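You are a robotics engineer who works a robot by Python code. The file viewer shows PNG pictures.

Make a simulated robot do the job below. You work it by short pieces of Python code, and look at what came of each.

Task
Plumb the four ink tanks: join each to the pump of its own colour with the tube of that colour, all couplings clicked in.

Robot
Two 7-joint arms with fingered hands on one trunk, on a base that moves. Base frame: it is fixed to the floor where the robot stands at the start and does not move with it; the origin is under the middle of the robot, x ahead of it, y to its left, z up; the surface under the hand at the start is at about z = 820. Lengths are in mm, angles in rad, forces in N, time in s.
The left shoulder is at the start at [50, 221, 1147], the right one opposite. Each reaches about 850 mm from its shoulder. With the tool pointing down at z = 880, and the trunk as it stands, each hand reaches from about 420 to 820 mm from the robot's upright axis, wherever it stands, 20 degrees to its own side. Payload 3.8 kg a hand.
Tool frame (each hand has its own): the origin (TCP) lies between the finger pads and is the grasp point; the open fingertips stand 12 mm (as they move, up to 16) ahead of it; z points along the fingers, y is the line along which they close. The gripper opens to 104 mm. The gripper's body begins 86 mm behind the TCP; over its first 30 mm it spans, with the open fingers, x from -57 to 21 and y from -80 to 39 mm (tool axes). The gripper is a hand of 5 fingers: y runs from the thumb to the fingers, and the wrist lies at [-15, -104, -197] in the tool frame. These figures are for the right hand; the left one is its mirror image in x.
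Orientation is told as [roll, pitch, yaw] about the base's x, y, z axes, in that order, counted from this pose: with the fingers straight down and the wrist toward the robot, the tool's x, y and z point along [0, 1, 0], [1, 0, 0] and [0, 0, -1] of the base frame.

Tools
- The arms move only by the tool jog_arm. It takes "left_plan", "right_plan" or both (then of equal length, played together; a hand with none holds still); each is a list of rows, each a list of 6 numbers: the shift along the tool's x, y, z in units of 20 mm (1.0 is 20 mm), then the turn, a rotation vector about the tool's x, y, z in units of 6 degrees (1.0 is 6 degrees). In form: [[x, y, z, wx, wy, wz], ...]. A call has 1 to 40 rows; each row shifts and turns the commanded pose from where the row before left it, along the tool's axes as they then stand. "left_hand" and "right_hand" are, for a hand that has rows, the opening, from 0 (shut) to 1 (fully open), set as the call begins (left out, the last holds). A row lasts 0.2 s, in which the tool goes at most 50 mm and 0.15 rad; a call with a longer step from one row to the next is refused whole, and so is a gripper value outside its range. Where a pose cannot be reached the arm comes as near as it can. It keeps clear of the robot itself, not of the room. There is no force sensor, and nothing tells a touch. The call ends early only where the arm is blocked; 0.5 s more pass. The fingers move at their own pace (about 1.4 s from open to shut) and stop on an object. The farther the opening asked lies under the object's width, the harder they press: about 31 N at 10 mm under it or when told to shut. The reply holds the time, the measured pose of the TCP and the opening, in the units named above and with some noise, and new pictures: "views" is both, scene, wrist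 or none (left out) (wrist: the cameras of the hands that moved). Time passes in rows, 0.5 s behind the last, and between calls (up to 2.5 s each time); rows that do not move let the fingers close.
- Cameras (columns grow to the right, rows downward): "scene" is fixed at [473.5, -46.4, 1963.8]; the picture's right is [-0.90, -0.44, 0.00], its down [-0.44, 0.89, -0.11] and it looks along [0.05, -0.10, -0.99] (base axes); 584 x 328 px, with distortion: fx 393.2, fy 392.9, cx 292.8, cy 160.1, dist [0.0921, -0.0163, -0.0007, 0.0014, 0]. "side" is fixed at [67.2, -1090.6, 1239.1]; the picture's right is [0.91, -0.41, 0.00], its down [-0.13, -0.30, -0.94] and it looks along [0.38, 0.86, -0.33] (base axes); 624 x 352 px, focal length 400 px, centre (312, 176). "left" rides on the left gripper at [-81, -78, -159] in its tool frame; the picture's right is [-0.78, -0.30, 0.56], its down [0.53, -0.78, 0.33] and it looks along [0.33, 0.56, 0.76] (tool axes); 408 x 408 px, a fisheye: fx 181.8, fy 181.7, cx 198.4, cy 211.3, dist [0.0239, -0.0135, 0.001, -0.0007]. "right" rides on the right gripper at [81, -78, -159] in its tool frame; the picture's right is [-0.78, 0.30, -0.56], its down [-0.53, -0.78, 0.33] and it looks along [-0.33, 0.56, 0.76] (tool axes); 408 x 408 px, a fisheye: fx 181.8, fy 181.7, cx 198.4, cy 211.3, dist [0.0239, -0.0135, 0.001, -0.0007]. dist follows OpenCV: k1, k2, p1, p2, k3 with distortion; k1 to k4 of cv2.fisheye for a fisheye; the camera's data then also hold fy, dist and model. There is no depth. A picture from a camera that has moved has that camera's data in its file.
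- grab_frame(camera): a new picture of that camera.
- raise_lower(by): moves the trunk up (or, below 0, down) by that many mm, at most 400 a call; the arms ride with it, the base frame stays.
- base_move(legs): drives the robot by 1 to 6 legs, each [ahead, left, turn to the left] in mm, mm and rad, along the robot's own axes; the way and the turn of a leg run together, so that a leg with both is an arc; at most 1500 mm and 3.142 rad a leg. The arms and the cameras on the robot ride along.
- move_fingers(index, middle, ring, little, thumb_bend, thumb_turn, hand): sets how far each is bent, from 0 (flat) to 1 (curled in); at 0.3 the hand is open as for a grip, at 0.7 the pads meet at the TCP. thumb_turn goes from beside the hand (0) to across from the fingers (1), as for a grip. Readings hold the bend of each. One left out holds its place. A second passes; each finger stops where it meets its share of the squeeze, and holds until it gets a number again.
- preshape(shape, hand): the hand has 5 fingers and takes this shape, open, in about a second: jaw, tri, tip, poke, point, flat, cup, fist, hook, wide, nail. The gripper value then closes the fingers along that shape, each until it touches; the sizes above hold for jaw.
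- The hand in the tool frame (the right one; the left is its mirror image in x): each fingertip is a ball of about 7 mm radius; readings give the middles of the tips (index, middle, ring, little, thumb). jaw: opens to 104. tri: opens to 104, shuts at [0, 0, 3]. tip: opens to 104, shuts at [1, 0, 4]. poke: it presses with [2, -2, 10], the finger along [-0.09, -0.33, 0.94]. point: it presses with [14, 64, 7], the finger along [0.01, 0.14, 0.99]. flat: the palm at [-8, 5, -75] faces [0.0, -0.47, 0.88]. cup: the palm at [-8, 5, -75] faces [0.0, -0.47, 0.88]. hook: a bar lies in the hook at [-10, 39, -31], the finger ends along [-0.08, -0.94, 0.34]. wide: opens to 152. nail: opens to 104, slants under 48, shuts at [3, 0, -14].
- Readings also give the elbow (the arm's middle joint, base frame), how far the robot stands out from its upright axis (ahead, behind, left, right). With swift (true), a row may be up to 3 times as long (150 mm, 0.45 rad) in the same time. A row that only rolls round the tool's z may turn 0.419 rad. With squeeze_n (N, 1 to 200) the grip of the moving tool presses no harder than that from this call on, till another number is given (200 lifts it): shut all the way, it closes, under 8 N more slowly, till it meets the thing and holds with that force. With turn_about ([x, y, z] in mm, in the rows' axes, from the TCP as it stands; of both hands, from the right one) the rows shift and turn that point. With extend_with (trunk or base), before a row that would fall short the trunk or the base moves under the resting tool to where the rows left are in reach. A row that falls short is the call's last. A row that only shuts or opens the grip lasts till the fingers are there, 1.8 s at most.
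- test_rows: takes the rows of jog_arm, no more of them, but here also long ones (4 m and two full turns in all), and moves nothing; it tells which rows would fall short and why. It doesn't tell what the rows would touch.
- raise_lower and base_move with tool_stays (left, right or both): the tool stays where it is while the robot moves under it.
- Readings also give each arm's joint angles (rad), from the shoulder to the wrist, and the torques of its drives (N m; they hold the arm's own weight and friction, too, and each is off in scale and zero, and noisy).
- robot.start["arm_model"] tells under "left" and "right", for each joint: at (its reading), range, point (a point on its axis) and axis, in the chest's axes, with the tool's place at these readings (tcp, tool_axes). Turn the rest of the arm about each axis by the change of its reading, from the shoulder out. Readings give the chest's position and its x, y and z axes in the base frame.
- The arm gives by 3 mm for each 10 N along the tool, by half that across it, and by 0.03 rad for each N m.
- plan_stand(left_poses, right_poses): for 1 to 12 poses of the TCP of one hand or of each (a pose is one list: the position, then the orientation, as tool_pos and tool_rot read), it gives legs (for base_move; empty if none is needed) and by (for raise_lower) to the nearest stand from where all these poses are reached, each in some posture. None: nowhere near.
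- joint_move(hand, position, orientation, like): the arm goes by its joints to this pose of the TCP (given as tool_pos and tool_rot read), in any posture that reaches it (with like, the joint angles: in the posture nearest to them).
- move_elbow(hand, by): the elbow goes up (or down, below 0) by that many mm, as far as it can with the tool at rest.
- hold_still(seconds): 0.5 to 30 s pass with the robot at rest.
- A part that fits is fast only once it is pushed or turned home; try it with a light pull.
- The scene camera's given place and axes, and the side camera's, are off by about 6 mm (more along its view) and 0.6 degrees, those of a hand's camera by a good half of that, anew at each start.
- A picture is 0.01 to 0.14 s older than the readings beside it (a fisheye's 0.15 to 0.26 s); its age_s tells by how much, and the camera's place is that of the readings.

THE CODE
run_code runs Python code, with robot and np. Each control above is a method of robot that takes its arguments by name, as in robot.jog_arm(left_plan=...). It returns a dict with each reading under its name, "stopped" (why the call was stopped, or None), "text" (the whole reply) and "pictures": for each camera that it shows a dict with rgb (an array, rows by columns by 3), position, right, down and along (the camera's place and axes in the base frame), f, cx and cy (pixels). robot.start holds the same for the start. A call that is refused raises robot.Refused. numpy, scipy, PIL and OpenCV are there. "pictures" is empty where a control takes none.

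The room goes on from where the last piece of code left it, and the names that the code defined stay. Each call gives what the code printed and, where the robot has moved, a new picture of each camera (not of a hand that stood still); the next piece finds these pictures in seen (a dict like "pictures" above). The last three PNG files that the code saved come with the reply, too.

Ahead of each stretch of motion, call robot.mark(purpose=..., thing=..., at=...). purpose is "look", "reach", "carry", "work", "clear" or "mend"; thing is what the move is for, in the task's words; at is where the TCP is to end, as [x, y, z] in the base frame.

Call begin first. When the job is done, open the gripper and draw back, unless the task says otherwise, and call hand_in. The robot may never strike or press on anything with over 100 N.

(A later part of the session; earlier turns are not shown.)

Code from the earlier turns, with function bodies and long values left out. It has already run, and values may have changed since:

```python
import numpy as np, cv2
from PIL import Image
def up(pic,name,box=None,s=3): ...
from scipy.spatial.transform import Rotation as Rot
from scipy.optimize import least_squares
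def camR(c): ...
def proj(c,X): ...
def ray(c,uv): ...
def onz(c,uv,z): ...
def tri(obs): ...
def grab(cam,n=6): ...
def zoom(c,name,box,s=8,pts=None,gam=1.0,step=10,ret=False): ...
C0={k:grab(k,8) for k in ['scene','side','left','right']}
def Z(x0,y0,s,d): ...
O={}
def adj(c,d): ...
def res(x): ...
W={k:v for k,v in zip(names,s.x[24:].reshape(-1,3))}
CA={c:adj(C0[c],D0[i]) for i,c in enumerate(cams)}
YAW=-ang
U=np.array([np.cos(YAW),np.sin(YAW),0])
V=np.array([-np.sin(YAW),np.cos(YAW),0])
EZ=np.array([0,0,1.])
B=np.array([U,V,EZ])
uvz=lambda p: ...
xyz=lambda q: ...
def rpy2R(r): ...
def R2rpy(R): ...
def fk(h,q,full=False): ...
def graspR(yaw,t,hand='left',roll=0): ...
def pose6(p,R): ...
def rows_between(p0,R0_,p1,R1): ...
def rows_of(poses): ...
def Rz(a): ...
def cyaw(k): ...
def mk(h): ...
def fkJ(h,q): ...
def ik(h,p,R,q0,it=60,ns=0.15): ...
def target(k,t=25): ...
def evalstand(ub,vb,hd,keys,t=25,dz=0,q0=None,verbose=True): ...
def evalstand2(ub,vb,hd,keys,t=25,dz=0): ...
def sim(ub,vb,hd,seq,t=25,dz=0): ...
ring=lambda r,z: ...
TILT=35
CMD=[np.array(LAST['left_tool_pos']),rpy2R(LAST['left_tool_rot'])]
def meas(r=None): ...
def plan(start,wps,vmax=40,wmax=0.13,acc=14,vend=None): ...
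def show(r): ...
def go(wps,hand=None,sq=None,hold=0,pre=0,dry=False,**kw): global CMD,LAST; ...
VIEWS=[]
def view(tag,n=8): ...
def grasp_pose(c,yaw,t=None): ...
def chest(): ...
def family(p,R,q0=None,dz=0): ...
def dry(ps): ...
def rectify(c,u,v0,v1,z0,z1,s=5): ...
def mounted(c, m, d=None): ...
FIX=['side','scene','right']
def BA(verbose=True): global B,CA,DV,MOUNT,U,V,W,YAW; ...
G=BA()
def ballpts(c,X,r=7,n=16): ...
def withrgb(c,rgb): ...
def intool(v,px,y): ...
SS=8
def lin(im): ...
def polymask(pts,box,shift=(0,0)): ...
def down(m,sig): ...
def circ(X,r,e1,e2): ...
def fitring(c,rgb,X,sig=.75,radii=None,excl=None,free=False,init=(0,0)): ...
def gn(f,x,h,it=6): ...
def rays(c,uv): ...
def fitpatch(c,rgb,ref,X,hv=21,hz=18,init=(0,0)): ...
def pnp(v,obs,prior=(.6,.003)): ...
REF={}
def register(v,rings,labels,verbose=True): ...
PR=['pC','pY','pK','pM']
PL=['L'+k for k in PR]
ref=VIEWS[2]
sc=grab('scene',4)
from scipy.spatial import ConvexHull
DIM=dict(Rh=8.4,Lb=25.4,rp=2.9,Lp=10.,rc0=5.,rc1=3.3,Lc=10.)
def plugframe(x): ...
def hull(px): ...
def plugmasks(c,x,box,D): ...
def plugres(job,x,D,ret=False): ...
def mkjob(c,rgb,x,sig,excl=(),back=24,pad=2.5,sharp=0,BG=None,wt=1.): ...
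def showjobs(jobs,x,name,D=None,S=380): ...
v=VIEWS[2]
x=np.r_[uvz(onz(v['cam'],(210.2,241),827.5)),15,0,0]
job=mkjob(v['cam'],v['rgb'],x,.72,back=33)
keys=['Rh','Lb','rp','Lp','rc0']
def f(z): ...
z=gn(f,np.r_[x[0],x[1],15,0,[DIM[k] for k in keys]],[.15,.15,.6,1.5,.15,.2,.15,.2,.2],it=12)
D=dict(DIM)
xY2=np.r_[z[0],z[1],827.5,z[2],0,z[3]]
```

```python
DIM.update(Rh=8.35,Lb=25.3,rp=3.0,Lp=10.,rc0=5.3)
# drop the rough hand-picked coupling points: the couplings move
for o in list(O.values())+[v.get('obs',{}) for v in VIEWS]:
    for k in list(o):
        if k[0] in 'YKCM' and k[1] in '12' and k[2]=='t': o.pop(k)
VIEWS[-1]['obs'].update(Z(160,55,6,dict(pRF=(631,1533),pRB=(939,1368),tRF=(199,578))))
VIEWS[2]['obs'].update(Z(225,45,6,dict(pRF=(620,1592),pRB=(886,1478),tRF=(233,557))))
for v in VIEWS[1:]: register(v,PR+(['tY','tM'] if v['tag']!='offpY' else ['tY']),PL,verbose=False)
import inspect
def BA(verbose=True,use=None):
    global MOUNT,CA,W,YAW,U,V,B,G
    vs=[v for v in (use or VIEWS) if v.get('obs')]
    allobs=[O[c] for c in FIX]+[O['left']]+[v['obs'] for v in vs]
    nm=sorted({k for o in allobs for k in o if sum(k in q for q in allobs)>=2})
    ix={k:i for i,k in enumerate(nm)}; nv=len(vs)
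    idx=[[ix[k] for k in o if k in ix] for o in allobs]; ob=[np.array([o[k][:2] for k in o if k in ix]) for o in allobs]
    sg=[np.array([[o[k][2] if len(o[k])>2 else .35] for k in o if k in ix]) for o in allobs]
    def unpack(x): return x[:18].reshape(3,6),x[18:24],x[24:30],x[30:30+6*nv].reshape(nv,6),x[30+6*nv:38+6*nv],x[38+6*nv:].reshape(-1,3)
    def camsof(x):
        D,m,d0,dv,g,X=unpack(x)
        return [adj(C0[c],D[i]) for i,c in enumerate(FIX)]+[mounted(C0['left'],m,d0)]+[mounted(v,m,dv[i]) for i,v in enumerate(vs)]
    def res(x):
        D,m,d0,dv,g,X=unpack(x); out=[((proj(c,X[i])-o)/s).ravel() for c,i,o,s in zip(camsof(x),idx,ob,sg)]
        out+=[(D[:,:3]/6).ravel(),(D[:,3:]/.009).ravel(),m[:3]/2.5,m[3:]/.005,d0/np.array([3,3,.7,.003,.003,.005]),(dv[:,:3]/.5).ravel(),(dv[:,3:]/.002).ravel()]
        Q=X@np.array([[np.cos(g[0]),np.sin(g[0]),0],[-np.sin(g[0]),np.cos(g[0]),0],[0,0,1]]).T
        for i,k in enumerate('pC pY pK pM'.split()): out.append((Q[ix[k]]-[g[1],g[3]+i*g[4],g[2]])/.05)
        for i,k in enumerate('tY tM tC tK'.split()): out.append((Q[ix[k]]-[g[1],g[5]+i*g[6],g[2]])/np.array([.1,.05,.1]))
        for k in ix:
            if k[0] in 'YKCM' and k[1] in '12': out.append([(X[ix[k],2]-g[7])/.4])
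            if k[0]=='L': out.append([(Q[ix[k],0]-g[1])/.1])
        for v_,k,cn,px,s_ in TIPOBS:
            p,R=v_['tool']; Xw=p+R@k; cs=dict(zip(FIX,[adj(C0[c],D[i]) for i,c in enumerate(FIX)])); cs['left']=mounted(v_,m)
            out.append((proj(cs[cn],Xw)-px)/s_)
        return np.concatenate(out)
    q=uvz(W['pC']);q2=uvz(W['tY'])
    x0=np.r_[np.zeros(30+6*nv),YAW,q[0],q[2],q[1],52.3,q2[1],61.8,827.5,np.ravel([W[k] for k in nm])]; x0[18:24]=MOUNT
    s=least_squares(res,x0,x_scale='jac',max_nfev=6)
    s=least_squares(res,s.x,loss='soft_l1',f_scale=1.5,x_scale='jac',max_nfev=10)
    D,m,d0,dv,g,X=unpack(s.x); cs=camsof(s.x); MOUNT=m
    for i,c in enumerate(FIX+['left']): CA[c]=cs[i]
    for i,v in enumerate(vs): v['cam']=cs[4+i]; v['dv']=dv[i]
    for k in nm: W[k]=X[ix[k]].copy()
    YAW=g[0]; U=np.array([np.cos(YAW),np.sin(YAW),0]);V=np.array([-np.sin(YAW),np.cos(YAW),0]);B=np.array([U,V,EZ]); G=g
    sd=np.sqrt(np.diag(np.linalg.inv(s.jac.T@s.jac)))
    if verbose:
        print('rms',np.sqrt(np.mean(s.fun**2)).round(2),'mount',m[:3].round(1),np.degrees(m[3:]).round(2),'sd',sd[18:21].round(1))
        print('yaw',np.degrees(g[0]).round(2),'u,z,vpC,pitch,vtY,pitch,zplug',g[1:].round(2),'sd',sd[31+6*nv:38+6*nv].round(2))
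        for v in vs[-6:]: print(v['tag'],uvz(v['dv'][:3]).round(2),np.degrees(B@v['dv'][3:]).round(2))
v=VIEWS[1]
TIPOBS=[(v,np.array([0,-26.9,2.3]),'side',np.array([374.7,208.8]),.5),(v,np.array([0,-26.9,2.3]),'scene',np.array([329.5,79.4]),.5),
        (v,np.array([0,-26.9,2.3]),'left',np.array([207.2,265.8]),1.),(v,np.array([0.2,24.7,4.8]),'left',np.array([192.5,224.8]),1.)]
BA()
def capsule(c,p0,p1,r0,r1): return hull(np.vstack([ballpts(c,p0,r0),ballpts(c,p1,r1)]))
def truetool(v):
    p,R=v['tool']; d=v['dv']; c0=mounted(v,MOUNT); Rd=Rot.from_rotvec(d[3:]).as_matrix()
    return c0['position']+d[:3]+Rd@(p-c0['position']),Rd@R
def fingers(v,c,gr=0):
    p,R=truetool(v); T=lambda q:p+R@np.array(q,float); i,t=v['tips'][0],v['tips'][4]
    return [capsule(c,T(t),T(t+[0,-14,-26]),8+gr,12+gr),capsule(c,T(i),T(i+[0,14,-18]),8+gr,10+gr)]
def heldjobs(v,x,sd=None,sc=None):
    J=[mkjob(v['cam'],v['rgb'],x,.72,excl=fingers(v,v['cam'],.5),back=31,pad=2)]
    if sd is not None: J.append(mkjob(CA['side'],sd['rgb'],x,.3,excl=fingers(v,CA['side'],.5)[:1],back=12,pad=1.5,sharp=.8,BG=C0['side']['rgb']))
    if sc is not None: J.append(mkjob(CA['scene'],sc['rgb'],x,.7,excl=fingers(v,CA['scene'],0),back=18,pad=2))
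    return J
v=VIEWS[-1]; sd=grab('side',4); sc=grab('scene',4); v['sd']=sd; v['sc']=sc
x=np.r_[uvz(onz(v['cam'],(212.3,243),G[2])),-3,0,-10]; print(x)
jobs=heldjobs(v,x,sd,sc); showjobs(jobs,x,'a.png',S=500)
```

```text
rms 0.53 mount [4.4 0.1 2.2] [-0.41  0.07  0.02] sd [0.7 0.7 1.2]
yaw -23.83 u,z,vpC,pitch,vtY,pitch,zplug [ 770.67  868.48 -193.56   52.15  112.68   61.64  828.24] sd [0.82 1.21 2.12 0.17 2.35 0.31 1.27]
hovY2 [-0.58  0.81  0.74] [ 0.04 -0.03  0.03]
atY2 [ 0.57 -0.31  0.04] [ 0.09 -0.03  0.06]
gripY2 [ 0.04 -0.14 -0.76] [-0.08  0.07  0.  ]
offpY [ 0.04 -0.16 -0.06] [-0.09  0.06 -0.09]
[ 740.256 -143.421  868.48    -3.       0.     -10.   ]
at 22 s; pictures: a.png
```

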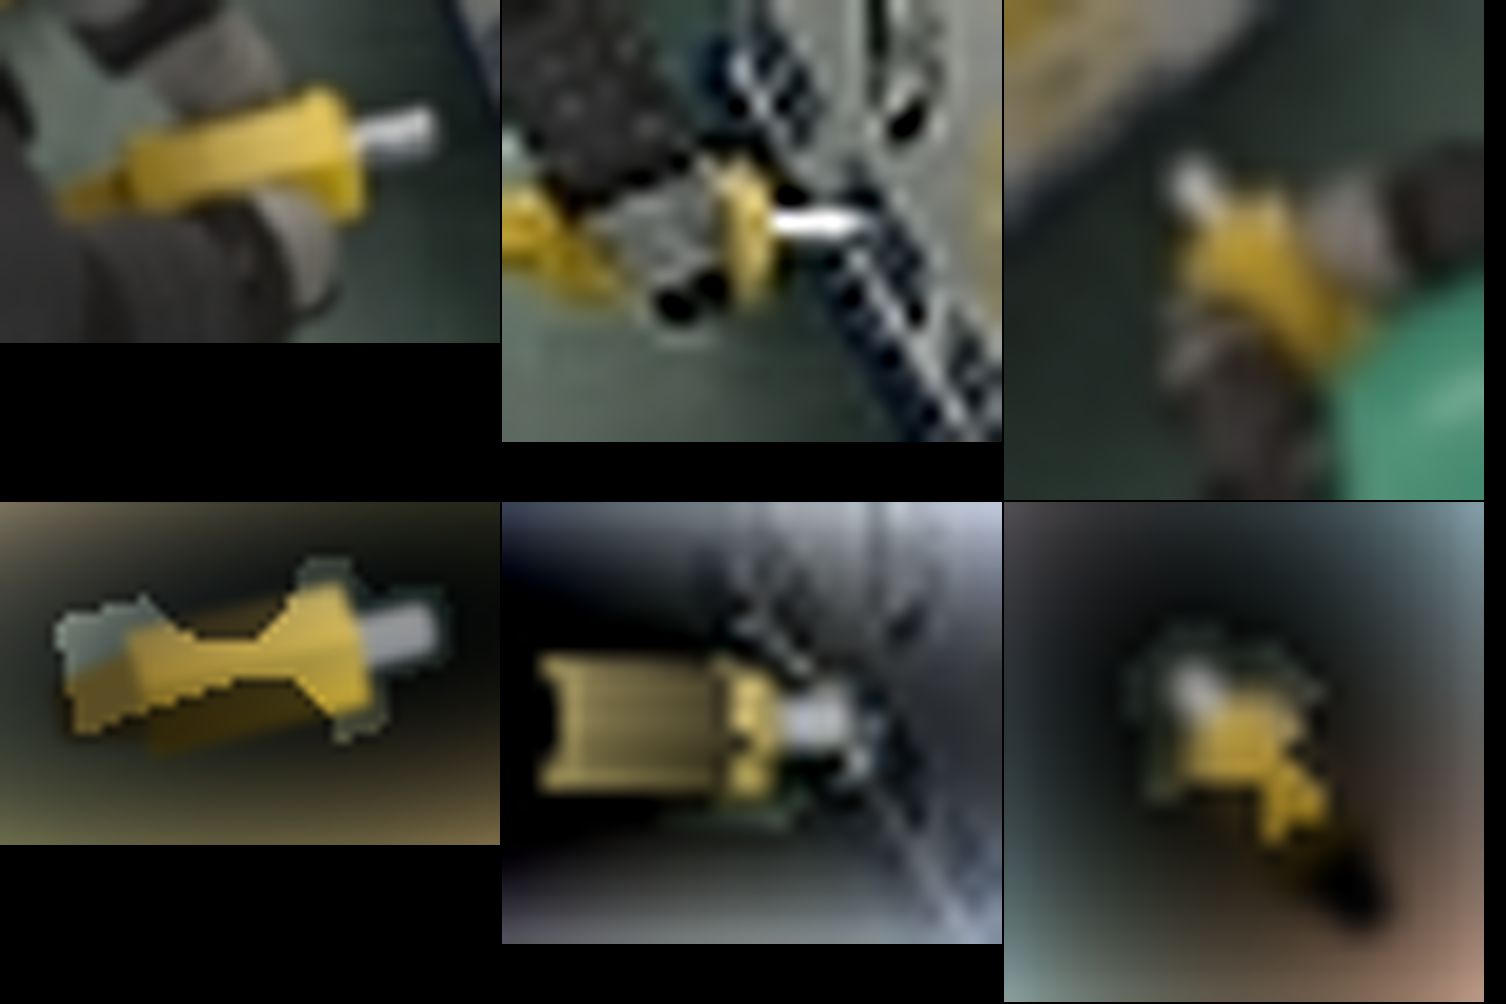

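```python
def fitplug(jobs,x,wts,prior=None,it=8):
    x0=np.array(x,float); pr=np.array(prior if prior is not None else [20,20,20,20,20,40.])
    f=lambda x: np.concatenate([plugres(j,x,DIM)*w for j,w in zip(jobs,wts)]+[(x-x0)/pr])
    return gn(f,x0,[.15,.15,.2,.6,.8,1.5],it=it)
def tipof(x): F,a,_,_=plugframe(x); return uvz(F+10*a)
for r0 in (-25,-10,10):
    x[5]=r0
    xx=fitplug(jobs[:1],x,[1/15],prior=[20,20,.01,20,.01,40]); print('hand only',xx.round(1),np.sqrt(np.mean(plugres(jobs[0],xx,DIM)**2)).round(2))
    if r0==-25 or np.mean(plugres(jobs[0],xx,DIM)**2)<best[0]: best=(np.mean(plugres(jobs[0],xx,DIM)**2),xx)
x1=best[1]; jobs=heldjobs(v,x1,sd,sc)
for nm,js,ws in [('hand+side',[0,1],[1/15,1/40]),('hand+scene',[0,2],[1/15,1/10]),('all',[0,1,2],[1/15,1/40,1/10])]:
    xx=fitplug([jobs[i] for i in js],x1,ws,prior=[20,20,5,20,5,40]); print(nm,xx.round(1),'tip-socket',(tipof(xx)-uvz(W['pY'])).round(2))
showjobs(jobs,xx,'a.png',S=500); xh=xx
p,R=truetool(v); print('pinch',uvz(p+R@(v['tips'][0]+v['tips'][4])/2))
```

```text
hand only [ 739.3 -144.8  868.5   -1.3    0.   -45.6] 10.92
hand only [ 739.3 -144.7  868.5   -2.     0.    -6.2] 9.69
hand only [ 739.4 -144.6  868.5   -2.5    0.    -3.7] 9.75
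hand+side [ 740.3 -144.   867.2   -5.7    8.3   -4.1] tip-socket [-20.5   -3.6    0.13]
hand+scene [ 740.3 -144.5  868.4   -6.9   10.7   -3.6] tip-socket [-20.6   -4.26   1.79]
all [ 740.4 -144.1  867.2   -6.2    8.9   -3.6] tip-socket [-20.49  -3.76   0.26]
pinch [ 727.137 -142.898  872.109]
at 22 s; pictures: a.png
```

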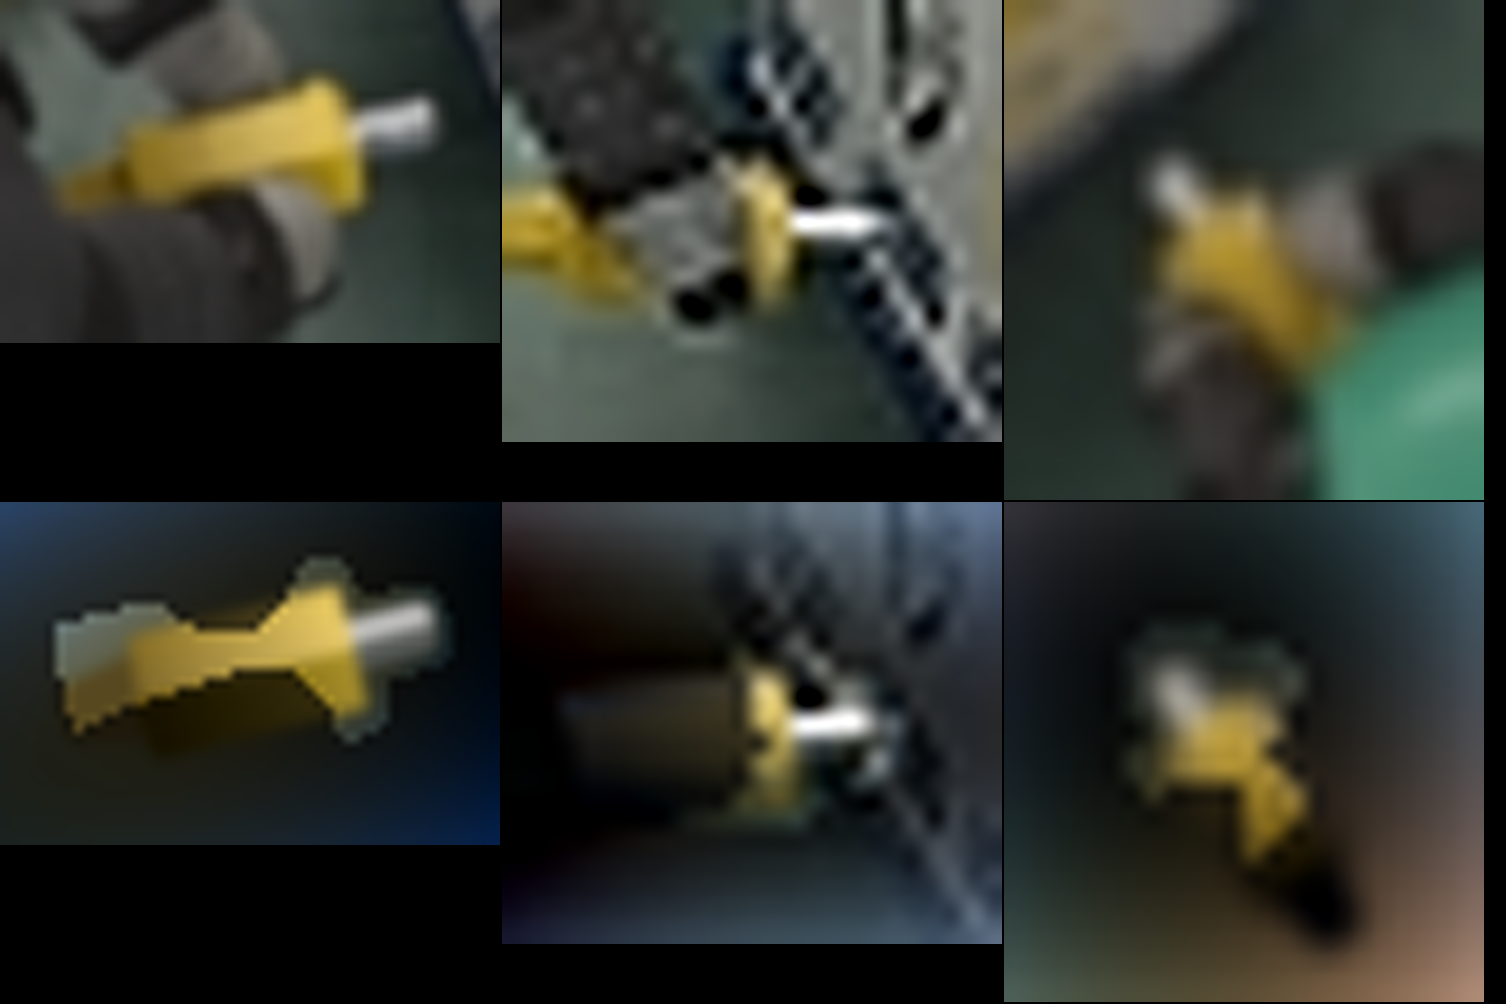

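```python
va=VIEWS[2]; x=np.r_[uvz(onz(va['cam'],(210.2,241),G[7])),13,0,0]
j=mkjob(va['cam'],va['rgb'],x,.72,back=33); xa=fitplug([j],x,[1/15],prior=[20,20,.01,20,.01,.01]); print('Y2 on table',xa.round(2))
xb=fitplug([j],xa,[1/15],prior=[20,20,20,20,20,20]); print('  free, hand only',xb.round(2))
F,a,_,_=plugframe(xa); print('pin mid in side',proj(CA['side'],F+5.5*a), 'scene',proj(CA['scene'],F+5.5*a))
js=mkjob(CA['side'],C0['side']['rgb'],xa,.3,back=33,pad=1.5,sharp=.8); jc=mkjob(CA['scene'],C0['scene']['rgb'],xa,.7,back=33,pad=2)
print('  hand+side',fitplug([j,js],xa,[1/15,1/40],prior=[20,20,5,20,5,.1]).round(2)); print('  hand+scene',fitplug([j,jc],xa,[1/15,1/10],prior=[20,20,5,20,5,.1]).round(2))
def band(rgb,xs,y0,y1):
    out=[]
    for x in xs:
        g=rgb[y0:y1,x].min(1).astype(float); out.append(g.round().astype(int))
    return np.array(out).T
print('table Y2 rows 223..229\n',band(C0['side']['rgb'],range(376,381),223,230))
print('held rows 209..215\n',band(sd['rgb'],range(414,420),209,216))
F,a,_,_=plugframe(xh); print('held pin mid in side',proj(CA['side'],F+5.5*a),'socket',proj(CA['side'],W['pY']))
```

```text
Y2 on table [ 655.96 -135.85  828.24   13.52   -0.      0.  ]
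  free, hand only [ 655.65 -136.08  828.6    14.82   -2.98   -0.14]
pin mid in side [377.612 226.439] scene [317.206  88.49 ]
  hand+side [ 655.86 -135.52  827.39   14.21   -1.62    0.02]
  hand+scene [ 655.81 -135.67  827.76   14.23   -1.78   -0.02]
table Y2 rows 223..229
 [[109 123 120 122 122]
 [ 59 109 120 120 124]
 [108  66  86 118 113]
 [ 52 253 255 255 117]
 [ 64   5  49  70  83]
 [ 88  60  52 115 119]
 [ 14  94 101 109 106]]
held rows 209..215
 [[  0  50 130 121  94  66]
 [ 73   4  65 115 104  42]
 [116   0   0  89  64  11]
 [ 83 255 255 255 255 167]
 [ 91  48  87  94 104  48]
 [ 93   0  16  14   4 146]
 [ 51   0  32  17  51  53]]
held pin mid in side [416.814 212.621] socket [427.465 211.888]
at 22 s; pictures: none, as the robot has not moved
```

```python
def shifted(pose,about,d,yaw=0,pitch=0):
    """move the pose so that point 'about' shifts by d (uvz) and turns by yaw / pitch-up (deg)"""
    Q=(Rot.from_rotvec(np.radians(yaw)*EZ)*Rot.from_rotvec(-np.radians(pitch)*V)).as_matrix()
    return about+xyz(d)+Q@(pose[0]-about),Q@pose[1]
tip=W['pY']+xyz([-20.5,-3.7,0.2])
w1=shifted(CMD,tip,[10,3.5,-.2],3,-2.5); w2=shifted(CMD,tip,[18,3.7,-.2],3,-2.5)
r=go([w1,w2],vmax=8,wmax=.04,acc=5,hold=1)
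def look(tag,rings,labels,k,sdbox=None,n=8):
    v=view(tag,n); v['sd']=grab('side',3); v['sc']=grab('scene',3); register(v,rings,labels)
    a1=zoom(v,None,(180,212,245,272),14,ret=True,pts=proj(v['cam'],[W[k]]),step=5)
    s=proj(CA['side'],W[k]).astype(int); a2=zoom(v['sd'],None,(s[0]-22,s[1]-15,s[0]+8,s[1]+15),28,ret=True,step=5,pts=proj(CA['side'],W[k]))
    Image.fromarray(np.hstack([a1,a2])).save('b.png'); return v
v=look('nearpY',['pC','pK','pM'],PL,'pY')
x=xh+[18,3.7,-.2,3,-2.5,0]; jobs=heldjobs(v,x,v['sd'],v['sc'])
xx=fitplug(jobs[:1],x,[1/15],prior=[20,20,.01,20,.01,40]); print(xx.round(1),'tip-socket',(tipof(xx)-uvz(W['pY'])).round(2))
```

```text
t 23.8 stop None | uvz [ 741.9 -138.6  874.6] meas-cmd [-0.5 -0.2 -1.4] [ 0.05  0.19 -0.33] gap 0.2 idx [-1.0, 5.9, 4.6] thb [-1.2, -8.6, 3.4]
   q [1.464, 0.126, -1.513, 1.005, 0.543, -1.667, 2.621] tq [16.34, -0.24, 3.6, 0.05, -0.79, -0.25, 0.22] elbow [ 383.  -35. 1075.] chest [-45.7, -295.2, 1151.9]
nearpY dv [-0.56 -1.77 -0.39] [ 0.09 -0.01 -0.08] {'pC': (-0.06, -0.19), 'pK': (0.09, 0.21), 'pM': (0.03, -0.06), 'LpC': (0.03, 0.11), 'LpY': (-0.01, -0.02), 'LpK': (-0.01, 0.08), 'LpM': (-0.07, -0.13)}
[ 753.7 -140.6  867.    -6.4    6.4    4.2] tip-socket [-7.11 -0.31 -0.37]
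at 24 s; pictures: scene, left, side, b.png
```

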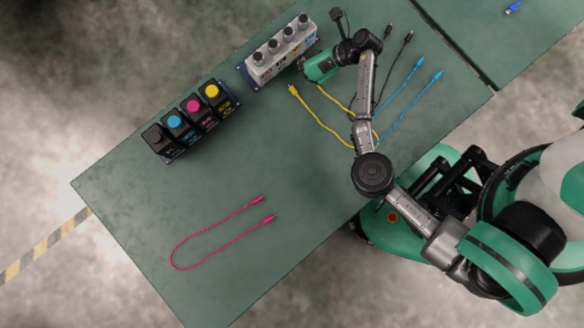

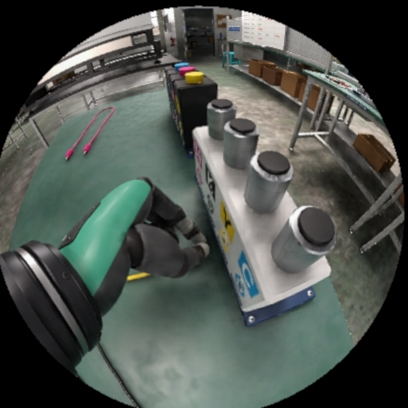

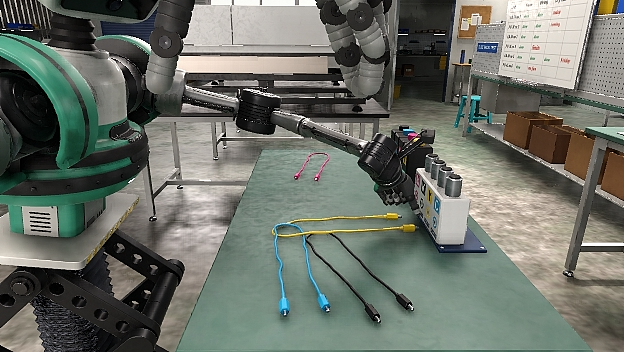

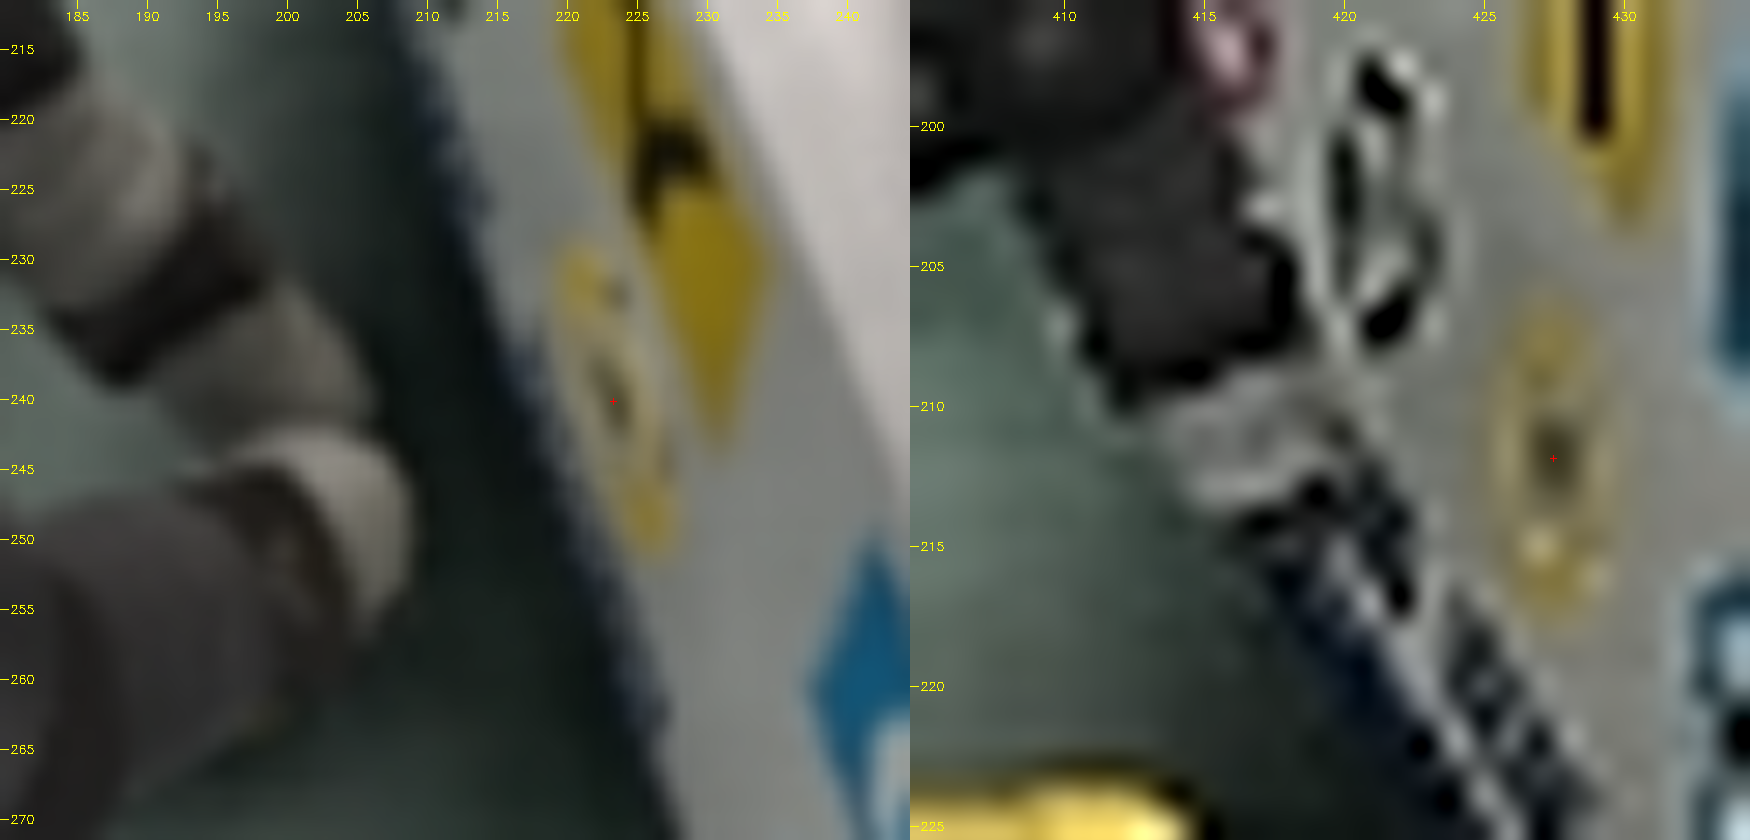

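```python
sd=grab('side',4); sc=grab('scene',4)
zoom(sd,'a.png',(370,200,430,245),22,step=5)
zoom(sc,'b.png',(275,45,420,175),8)
v=VIEWS[-1]; zoom(v,'c.png',(110,200,240,300),9,gam=.7)
```

```text
at 24 s; pictures: a.png, b.png, c.png
```

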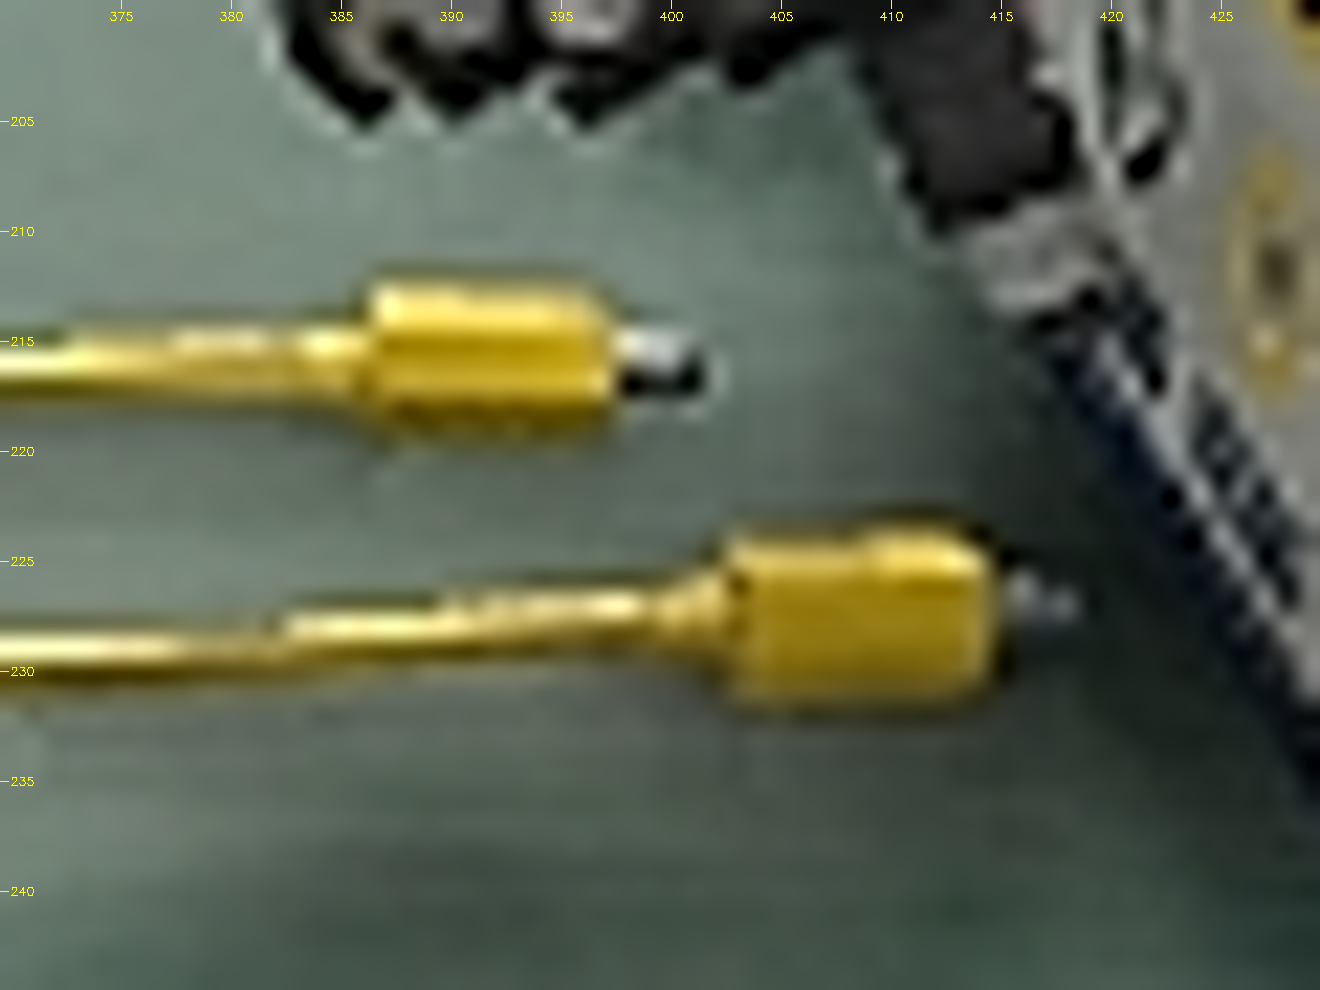

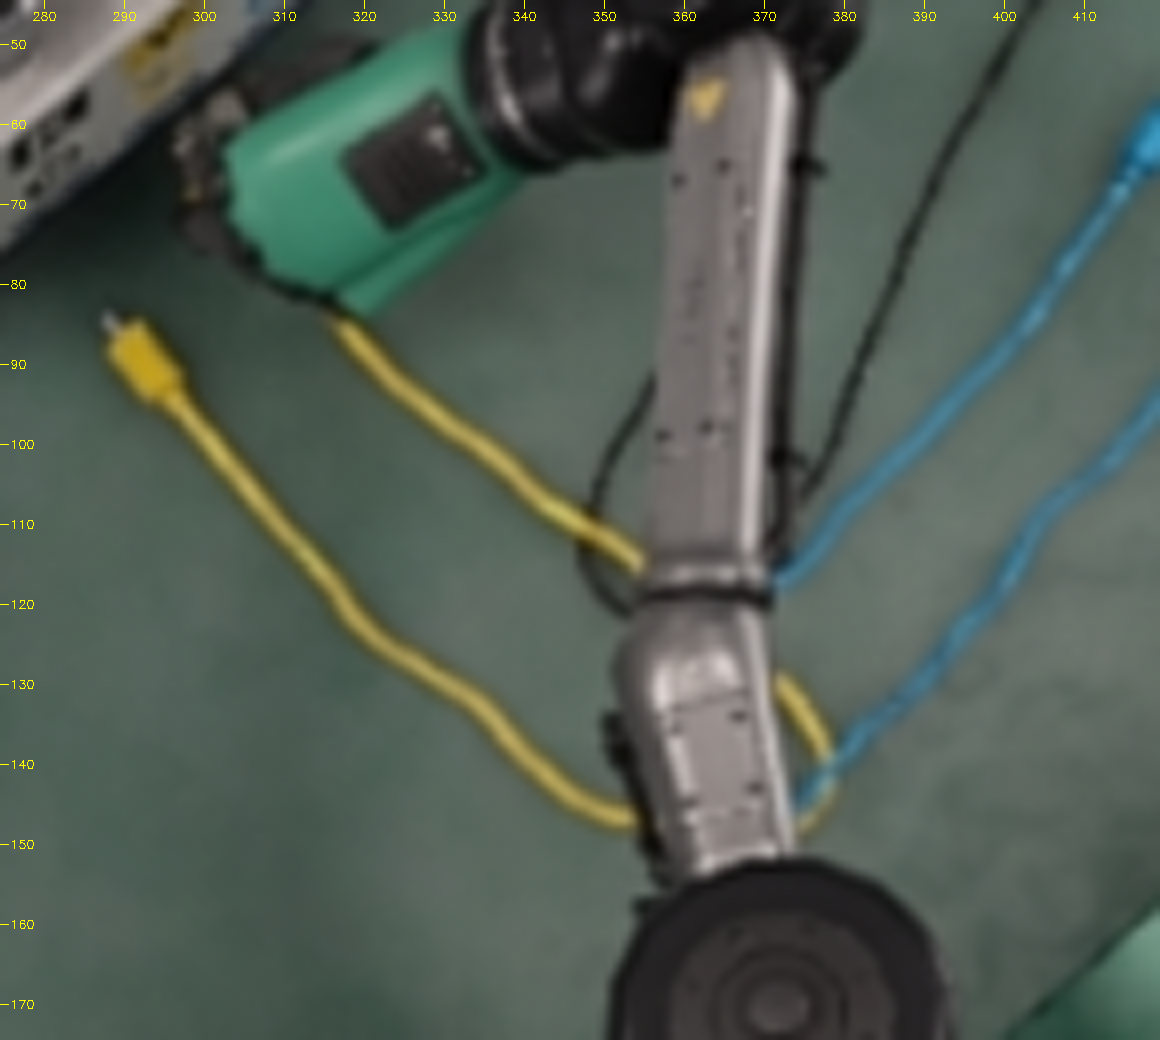

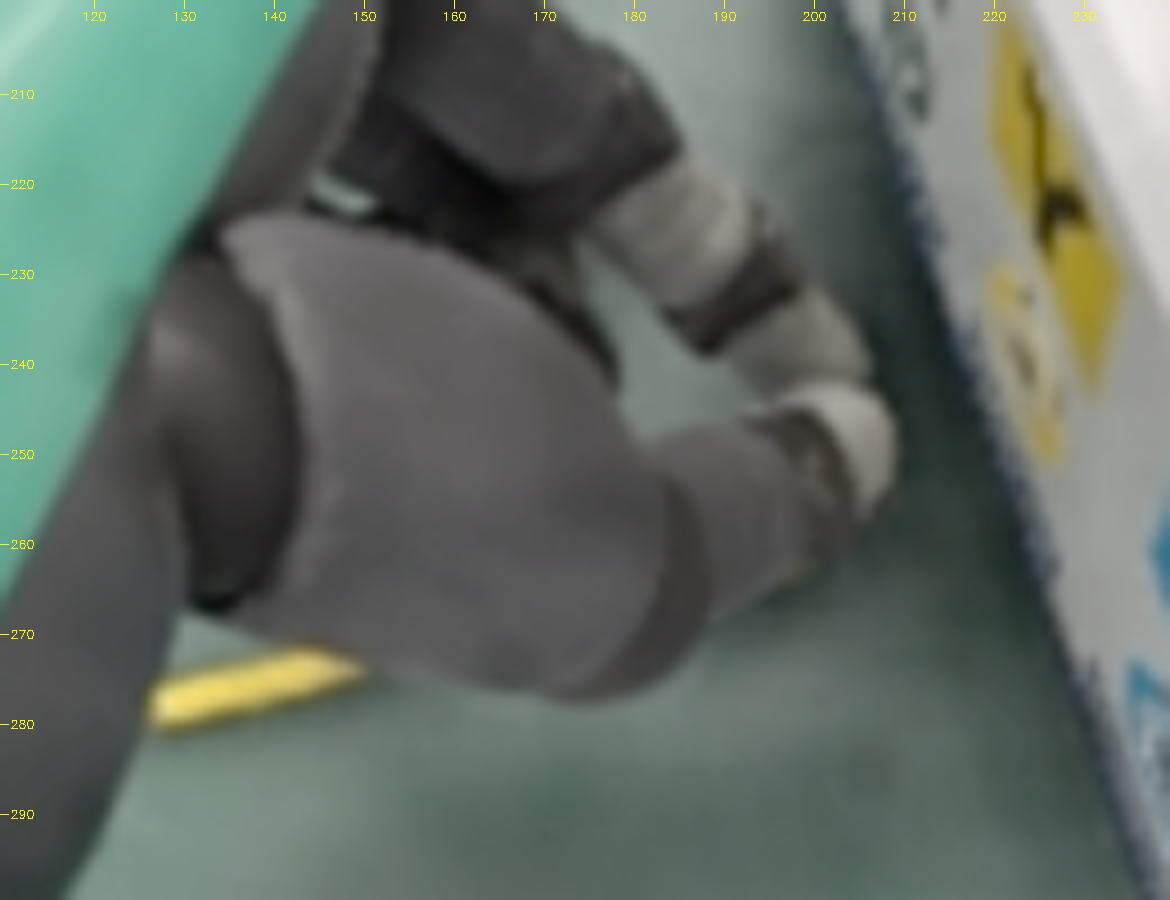

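```python
ZP=G[7]
def tablefit(jobs,x,wts): return fitplug(jobs,x,wts,prior=[20,20,.01,20,.01,.01])
x=np.r_[uvz(onz(CA['side'],(414.6,227.3),ZP)),3,0,0]
j=mkjob(CA['side'],sd['rgb'],x,.3,back=33,pad=1.5,sharp=.8); xY=tablefit([j],x,[1/30]); print(xY)
ROLL=3
PINCH=np.array([-0.4,-1.2,4.2])
def gpose(x,h=0,back=14.5,t=None,dyaw=0):
    F,a,_,_=plugframe(np.r_[x[:4],0,0]); R=graspR(np.arctan2(a[1],a[0])+np.radians(dyaw),TILT if t is None else t,roll=ROLL)
    return F-back*a+h*EZ-R@PINCH,R
g=gpose(xY,4)
robot.mark(purpose='mend',thing='yellow tube coupling',at=[float(q) for q in gpose(xY)[0]])
r=go([gpose(xY,28),g],hand=0.33,vmax=12,wmax=.05,acc=6)
v=view('atY2b'); register(v,PR,PL)
x=xY.copy(); j=mkjob(v['cam'],v['rgb'],x,.72,back=33,excl=fingers(v,v['cam'],.5)); x=tablefit([j],x,[1/15]); j=mkjob(v['cam'],v['rgb'],x,.72,back=33,excl=fingers(v,v['cam'],.5)); xY=tablefit([j],x,[1/15]); print(xY)
showjobs([j],xY,'a.png',S=550)
def tipsw(v):
    p,R=truetool(v); return uvz(p+R@v['tips'][0]).round(1),uvz(p+R@v['tips'][4]).round(1)
print(tipsw(v))
```

```text
[ 742.909 -139.619  828.241    2.056    0.      -0.   ]
t 25.4 stop None | uvz [ 726.1 -139.2  835.1] meas-cmd [ 0.4  0.  -0.4] [-0.08  0.05 -0.1 ] gap 30.1 idx [0.0, 24.4, 3.9] thb [-0.1, -25.0, 3.3]
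   q [1.401, 0.145, -1.597, 1.066, 0.478, -1.651, 2.73] tq [16.25, -0.61, 4.29, -0.27, -0.81, -0.27, 0.23] elbow [ 373.  -30. 1057.] chest [-45.7, -295.3, 1151.9]
atY2b dv [-0.35  0.42 -0.21] [ 0.02 -0.05 -0.05] {'pC': (-0.0, 0.02), 'pY': (-0.02, 0.01), 'pK': (0.03, 0.09), 'pM': (0.13, -0.0), 'LpC': (-0.0, -0.08), 'LpY': (-0.03, 0.06), 'LpK': (0.01, 0.03), 'LpM': (-0.09, -0.2)}
[ 742.719 -138.145  828.252    3.364   -0.003   -0.001]
(array([ 727.4, -114.1,  833. ]), array([ 728.8, -163.5,  831. ]))
at 25 s; pictures: scene, left, side, a.png
```

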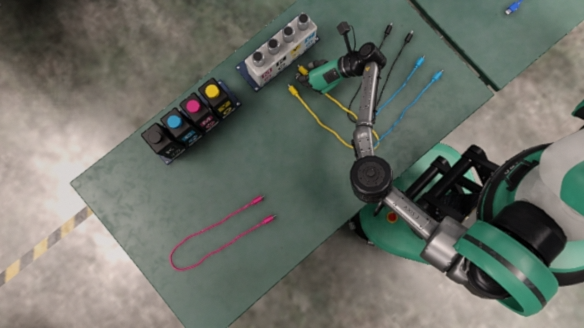

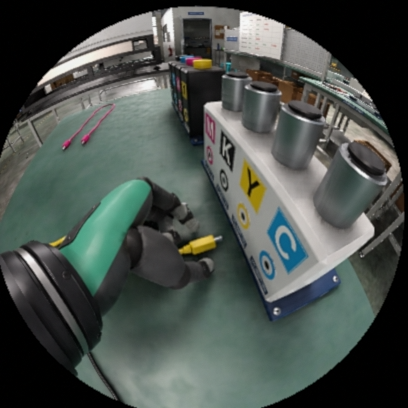

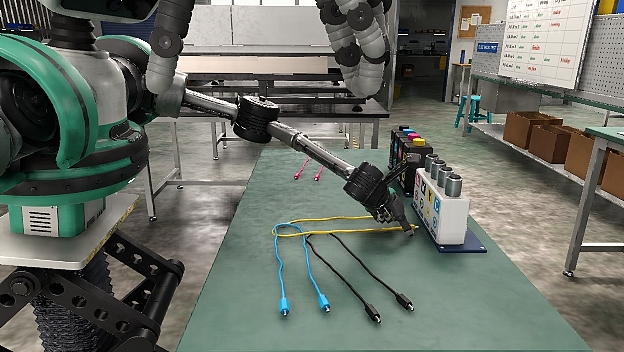

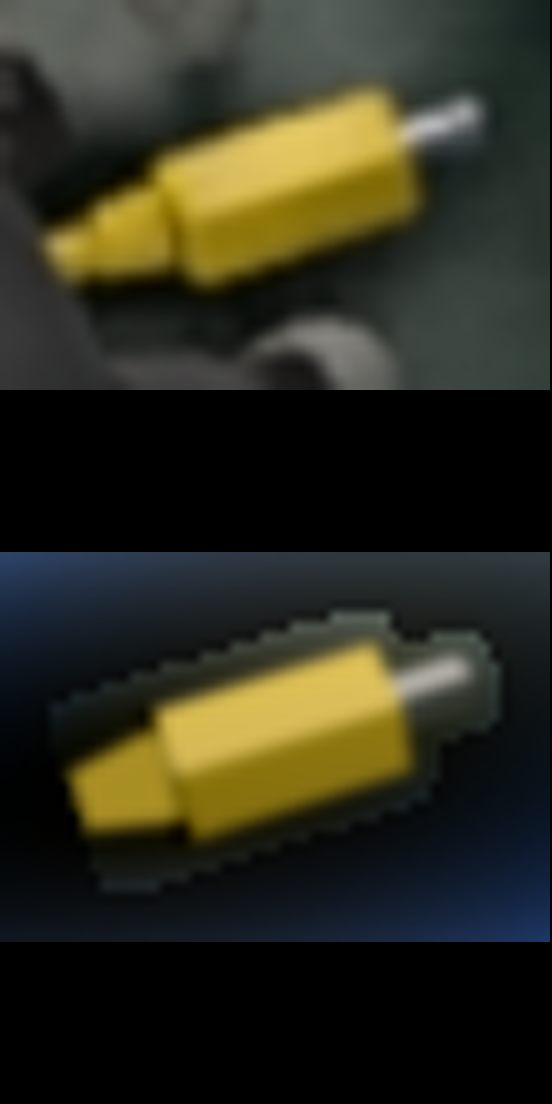

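```python
g=gpose(xY,-1.3)
r=go([g],vmax=6,wmax=.03,acc=5)
v=view('downY2b'); register(v,PR,PL); print(tipsw(v),'true-cmd',uvz(truetool(v)[0]-CMD[0]).round(2))
r=go([],hand=0.0,sq=8,hold=1)
v=view('gripY2b'); v['sd']=grab('side',3); register(v,PR,PL); print(tipsw(v),'true-cmd',uvz(truetool(v)[0]-CMD[0]).round(2),r['left_bend'])
jobs=heldjobs(v,xY); x=fitplug(jobs,xY,[1/15],prior=[20,20,.01,20,.01,40]); print(x.round(1))
p,R=truetool(v); T=[p+R@v['tips'][i] for i in (0,4)]
a1=zoom(v,None,(170,212,235,272),14,ret=True,step=5,pts=np.vstack([ballpts(v['cam'],q) for q in T]))
a2=zoom(v['sd'],None,(392,210,422,240),28,ret=True,step=5,pts=np.vstack([ballpts(CA['side'],q) for q in T]))
Image.fromarray(np.hstack([a1,a2])).save('b.png')
```

```text
t 26.2 stop None | uvz [ 725.5 -138.   832.2] meas-cmd [0.  0.1 2. ] [-0.34 -0.37  0.17] gap 35.6 idx [0.0, 24.4, 3.9] thb [-1.9, -24.6, 2.1]
   q [1.395, 0.131, -1.592, 1.038, 0.476, -1.656, 2.744] tq [13.8, -0.87, 3.29, -1.23, -0.17, -0.35, 0.05] elbow [ 378.  -34. 1055.] chest [-47.2, -296.6, 1152.7]
downY2b dv [-1.08 -0.06 -0.07] [ 0.02  0.06 -0.02] {'pC': (0.04, 0.01), 'pY': (-0.01, 0.01), 'pK': (0.01, -0.02), 'pM': (-0.01, 0.04), 'LpC': (-0.02, -0.0), 'LpY': (-0.04, 0.02), 'LpK': (-0.0, -0.02), 'LpM': (0.04, -0.04)}
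(array([ 725. , -113.4,  830.1]), array([ 728.5, -162.3,  830.4])) true-cmd [-1.21  0.12  1.93]
t 28.1 stop None | uvz [ 725.8 -137.5  832.3] meas-cmd [0.4 0.6 2.1] [-0.12 -0.24  0.06] gap 6.4 idx [-1.7, 5.9, 5.0] thb [-2.4, -19.3, 2.9]
   q [1.396, 0.127, -1.593, 1.035, 0.475, -1.658, 2.742] tq [13.04, -0.37, 2.82, -0.73, -0.07, -0.42, -0.01] elbow [ 380.  -35. 1055.] chest [-47.1, -296.5, 1152.6]
gripY2b dv [-1.12 -0.48 -0.56] [ 0.09  0.09 -0.09] {'pC': (-0.01, 0.03), 'pY': (0.03, 0.01), 'pK': (0.05, 0.04), 'pM': (-0.03, -0.06), 'LpC': (-0.04, -0.02), 'LpY': (-0.0, 0.01), 'LpK': (0.02, 0.03), 'LpM': (-0.02, -0.05)}
(array([ 728.5, -131.5,  829.1]), array([ 729.3, -156.7,  829.9])) true-cmd [-0.89  0.37  1.64] [0.68, 0.96, 0.98, 0.99, 0.63, 1.0]
[ 744.4 -137.8  828.3    1.9   -0.    -8.6]
at 28 s; pictures: scene, left, side, b.png
```

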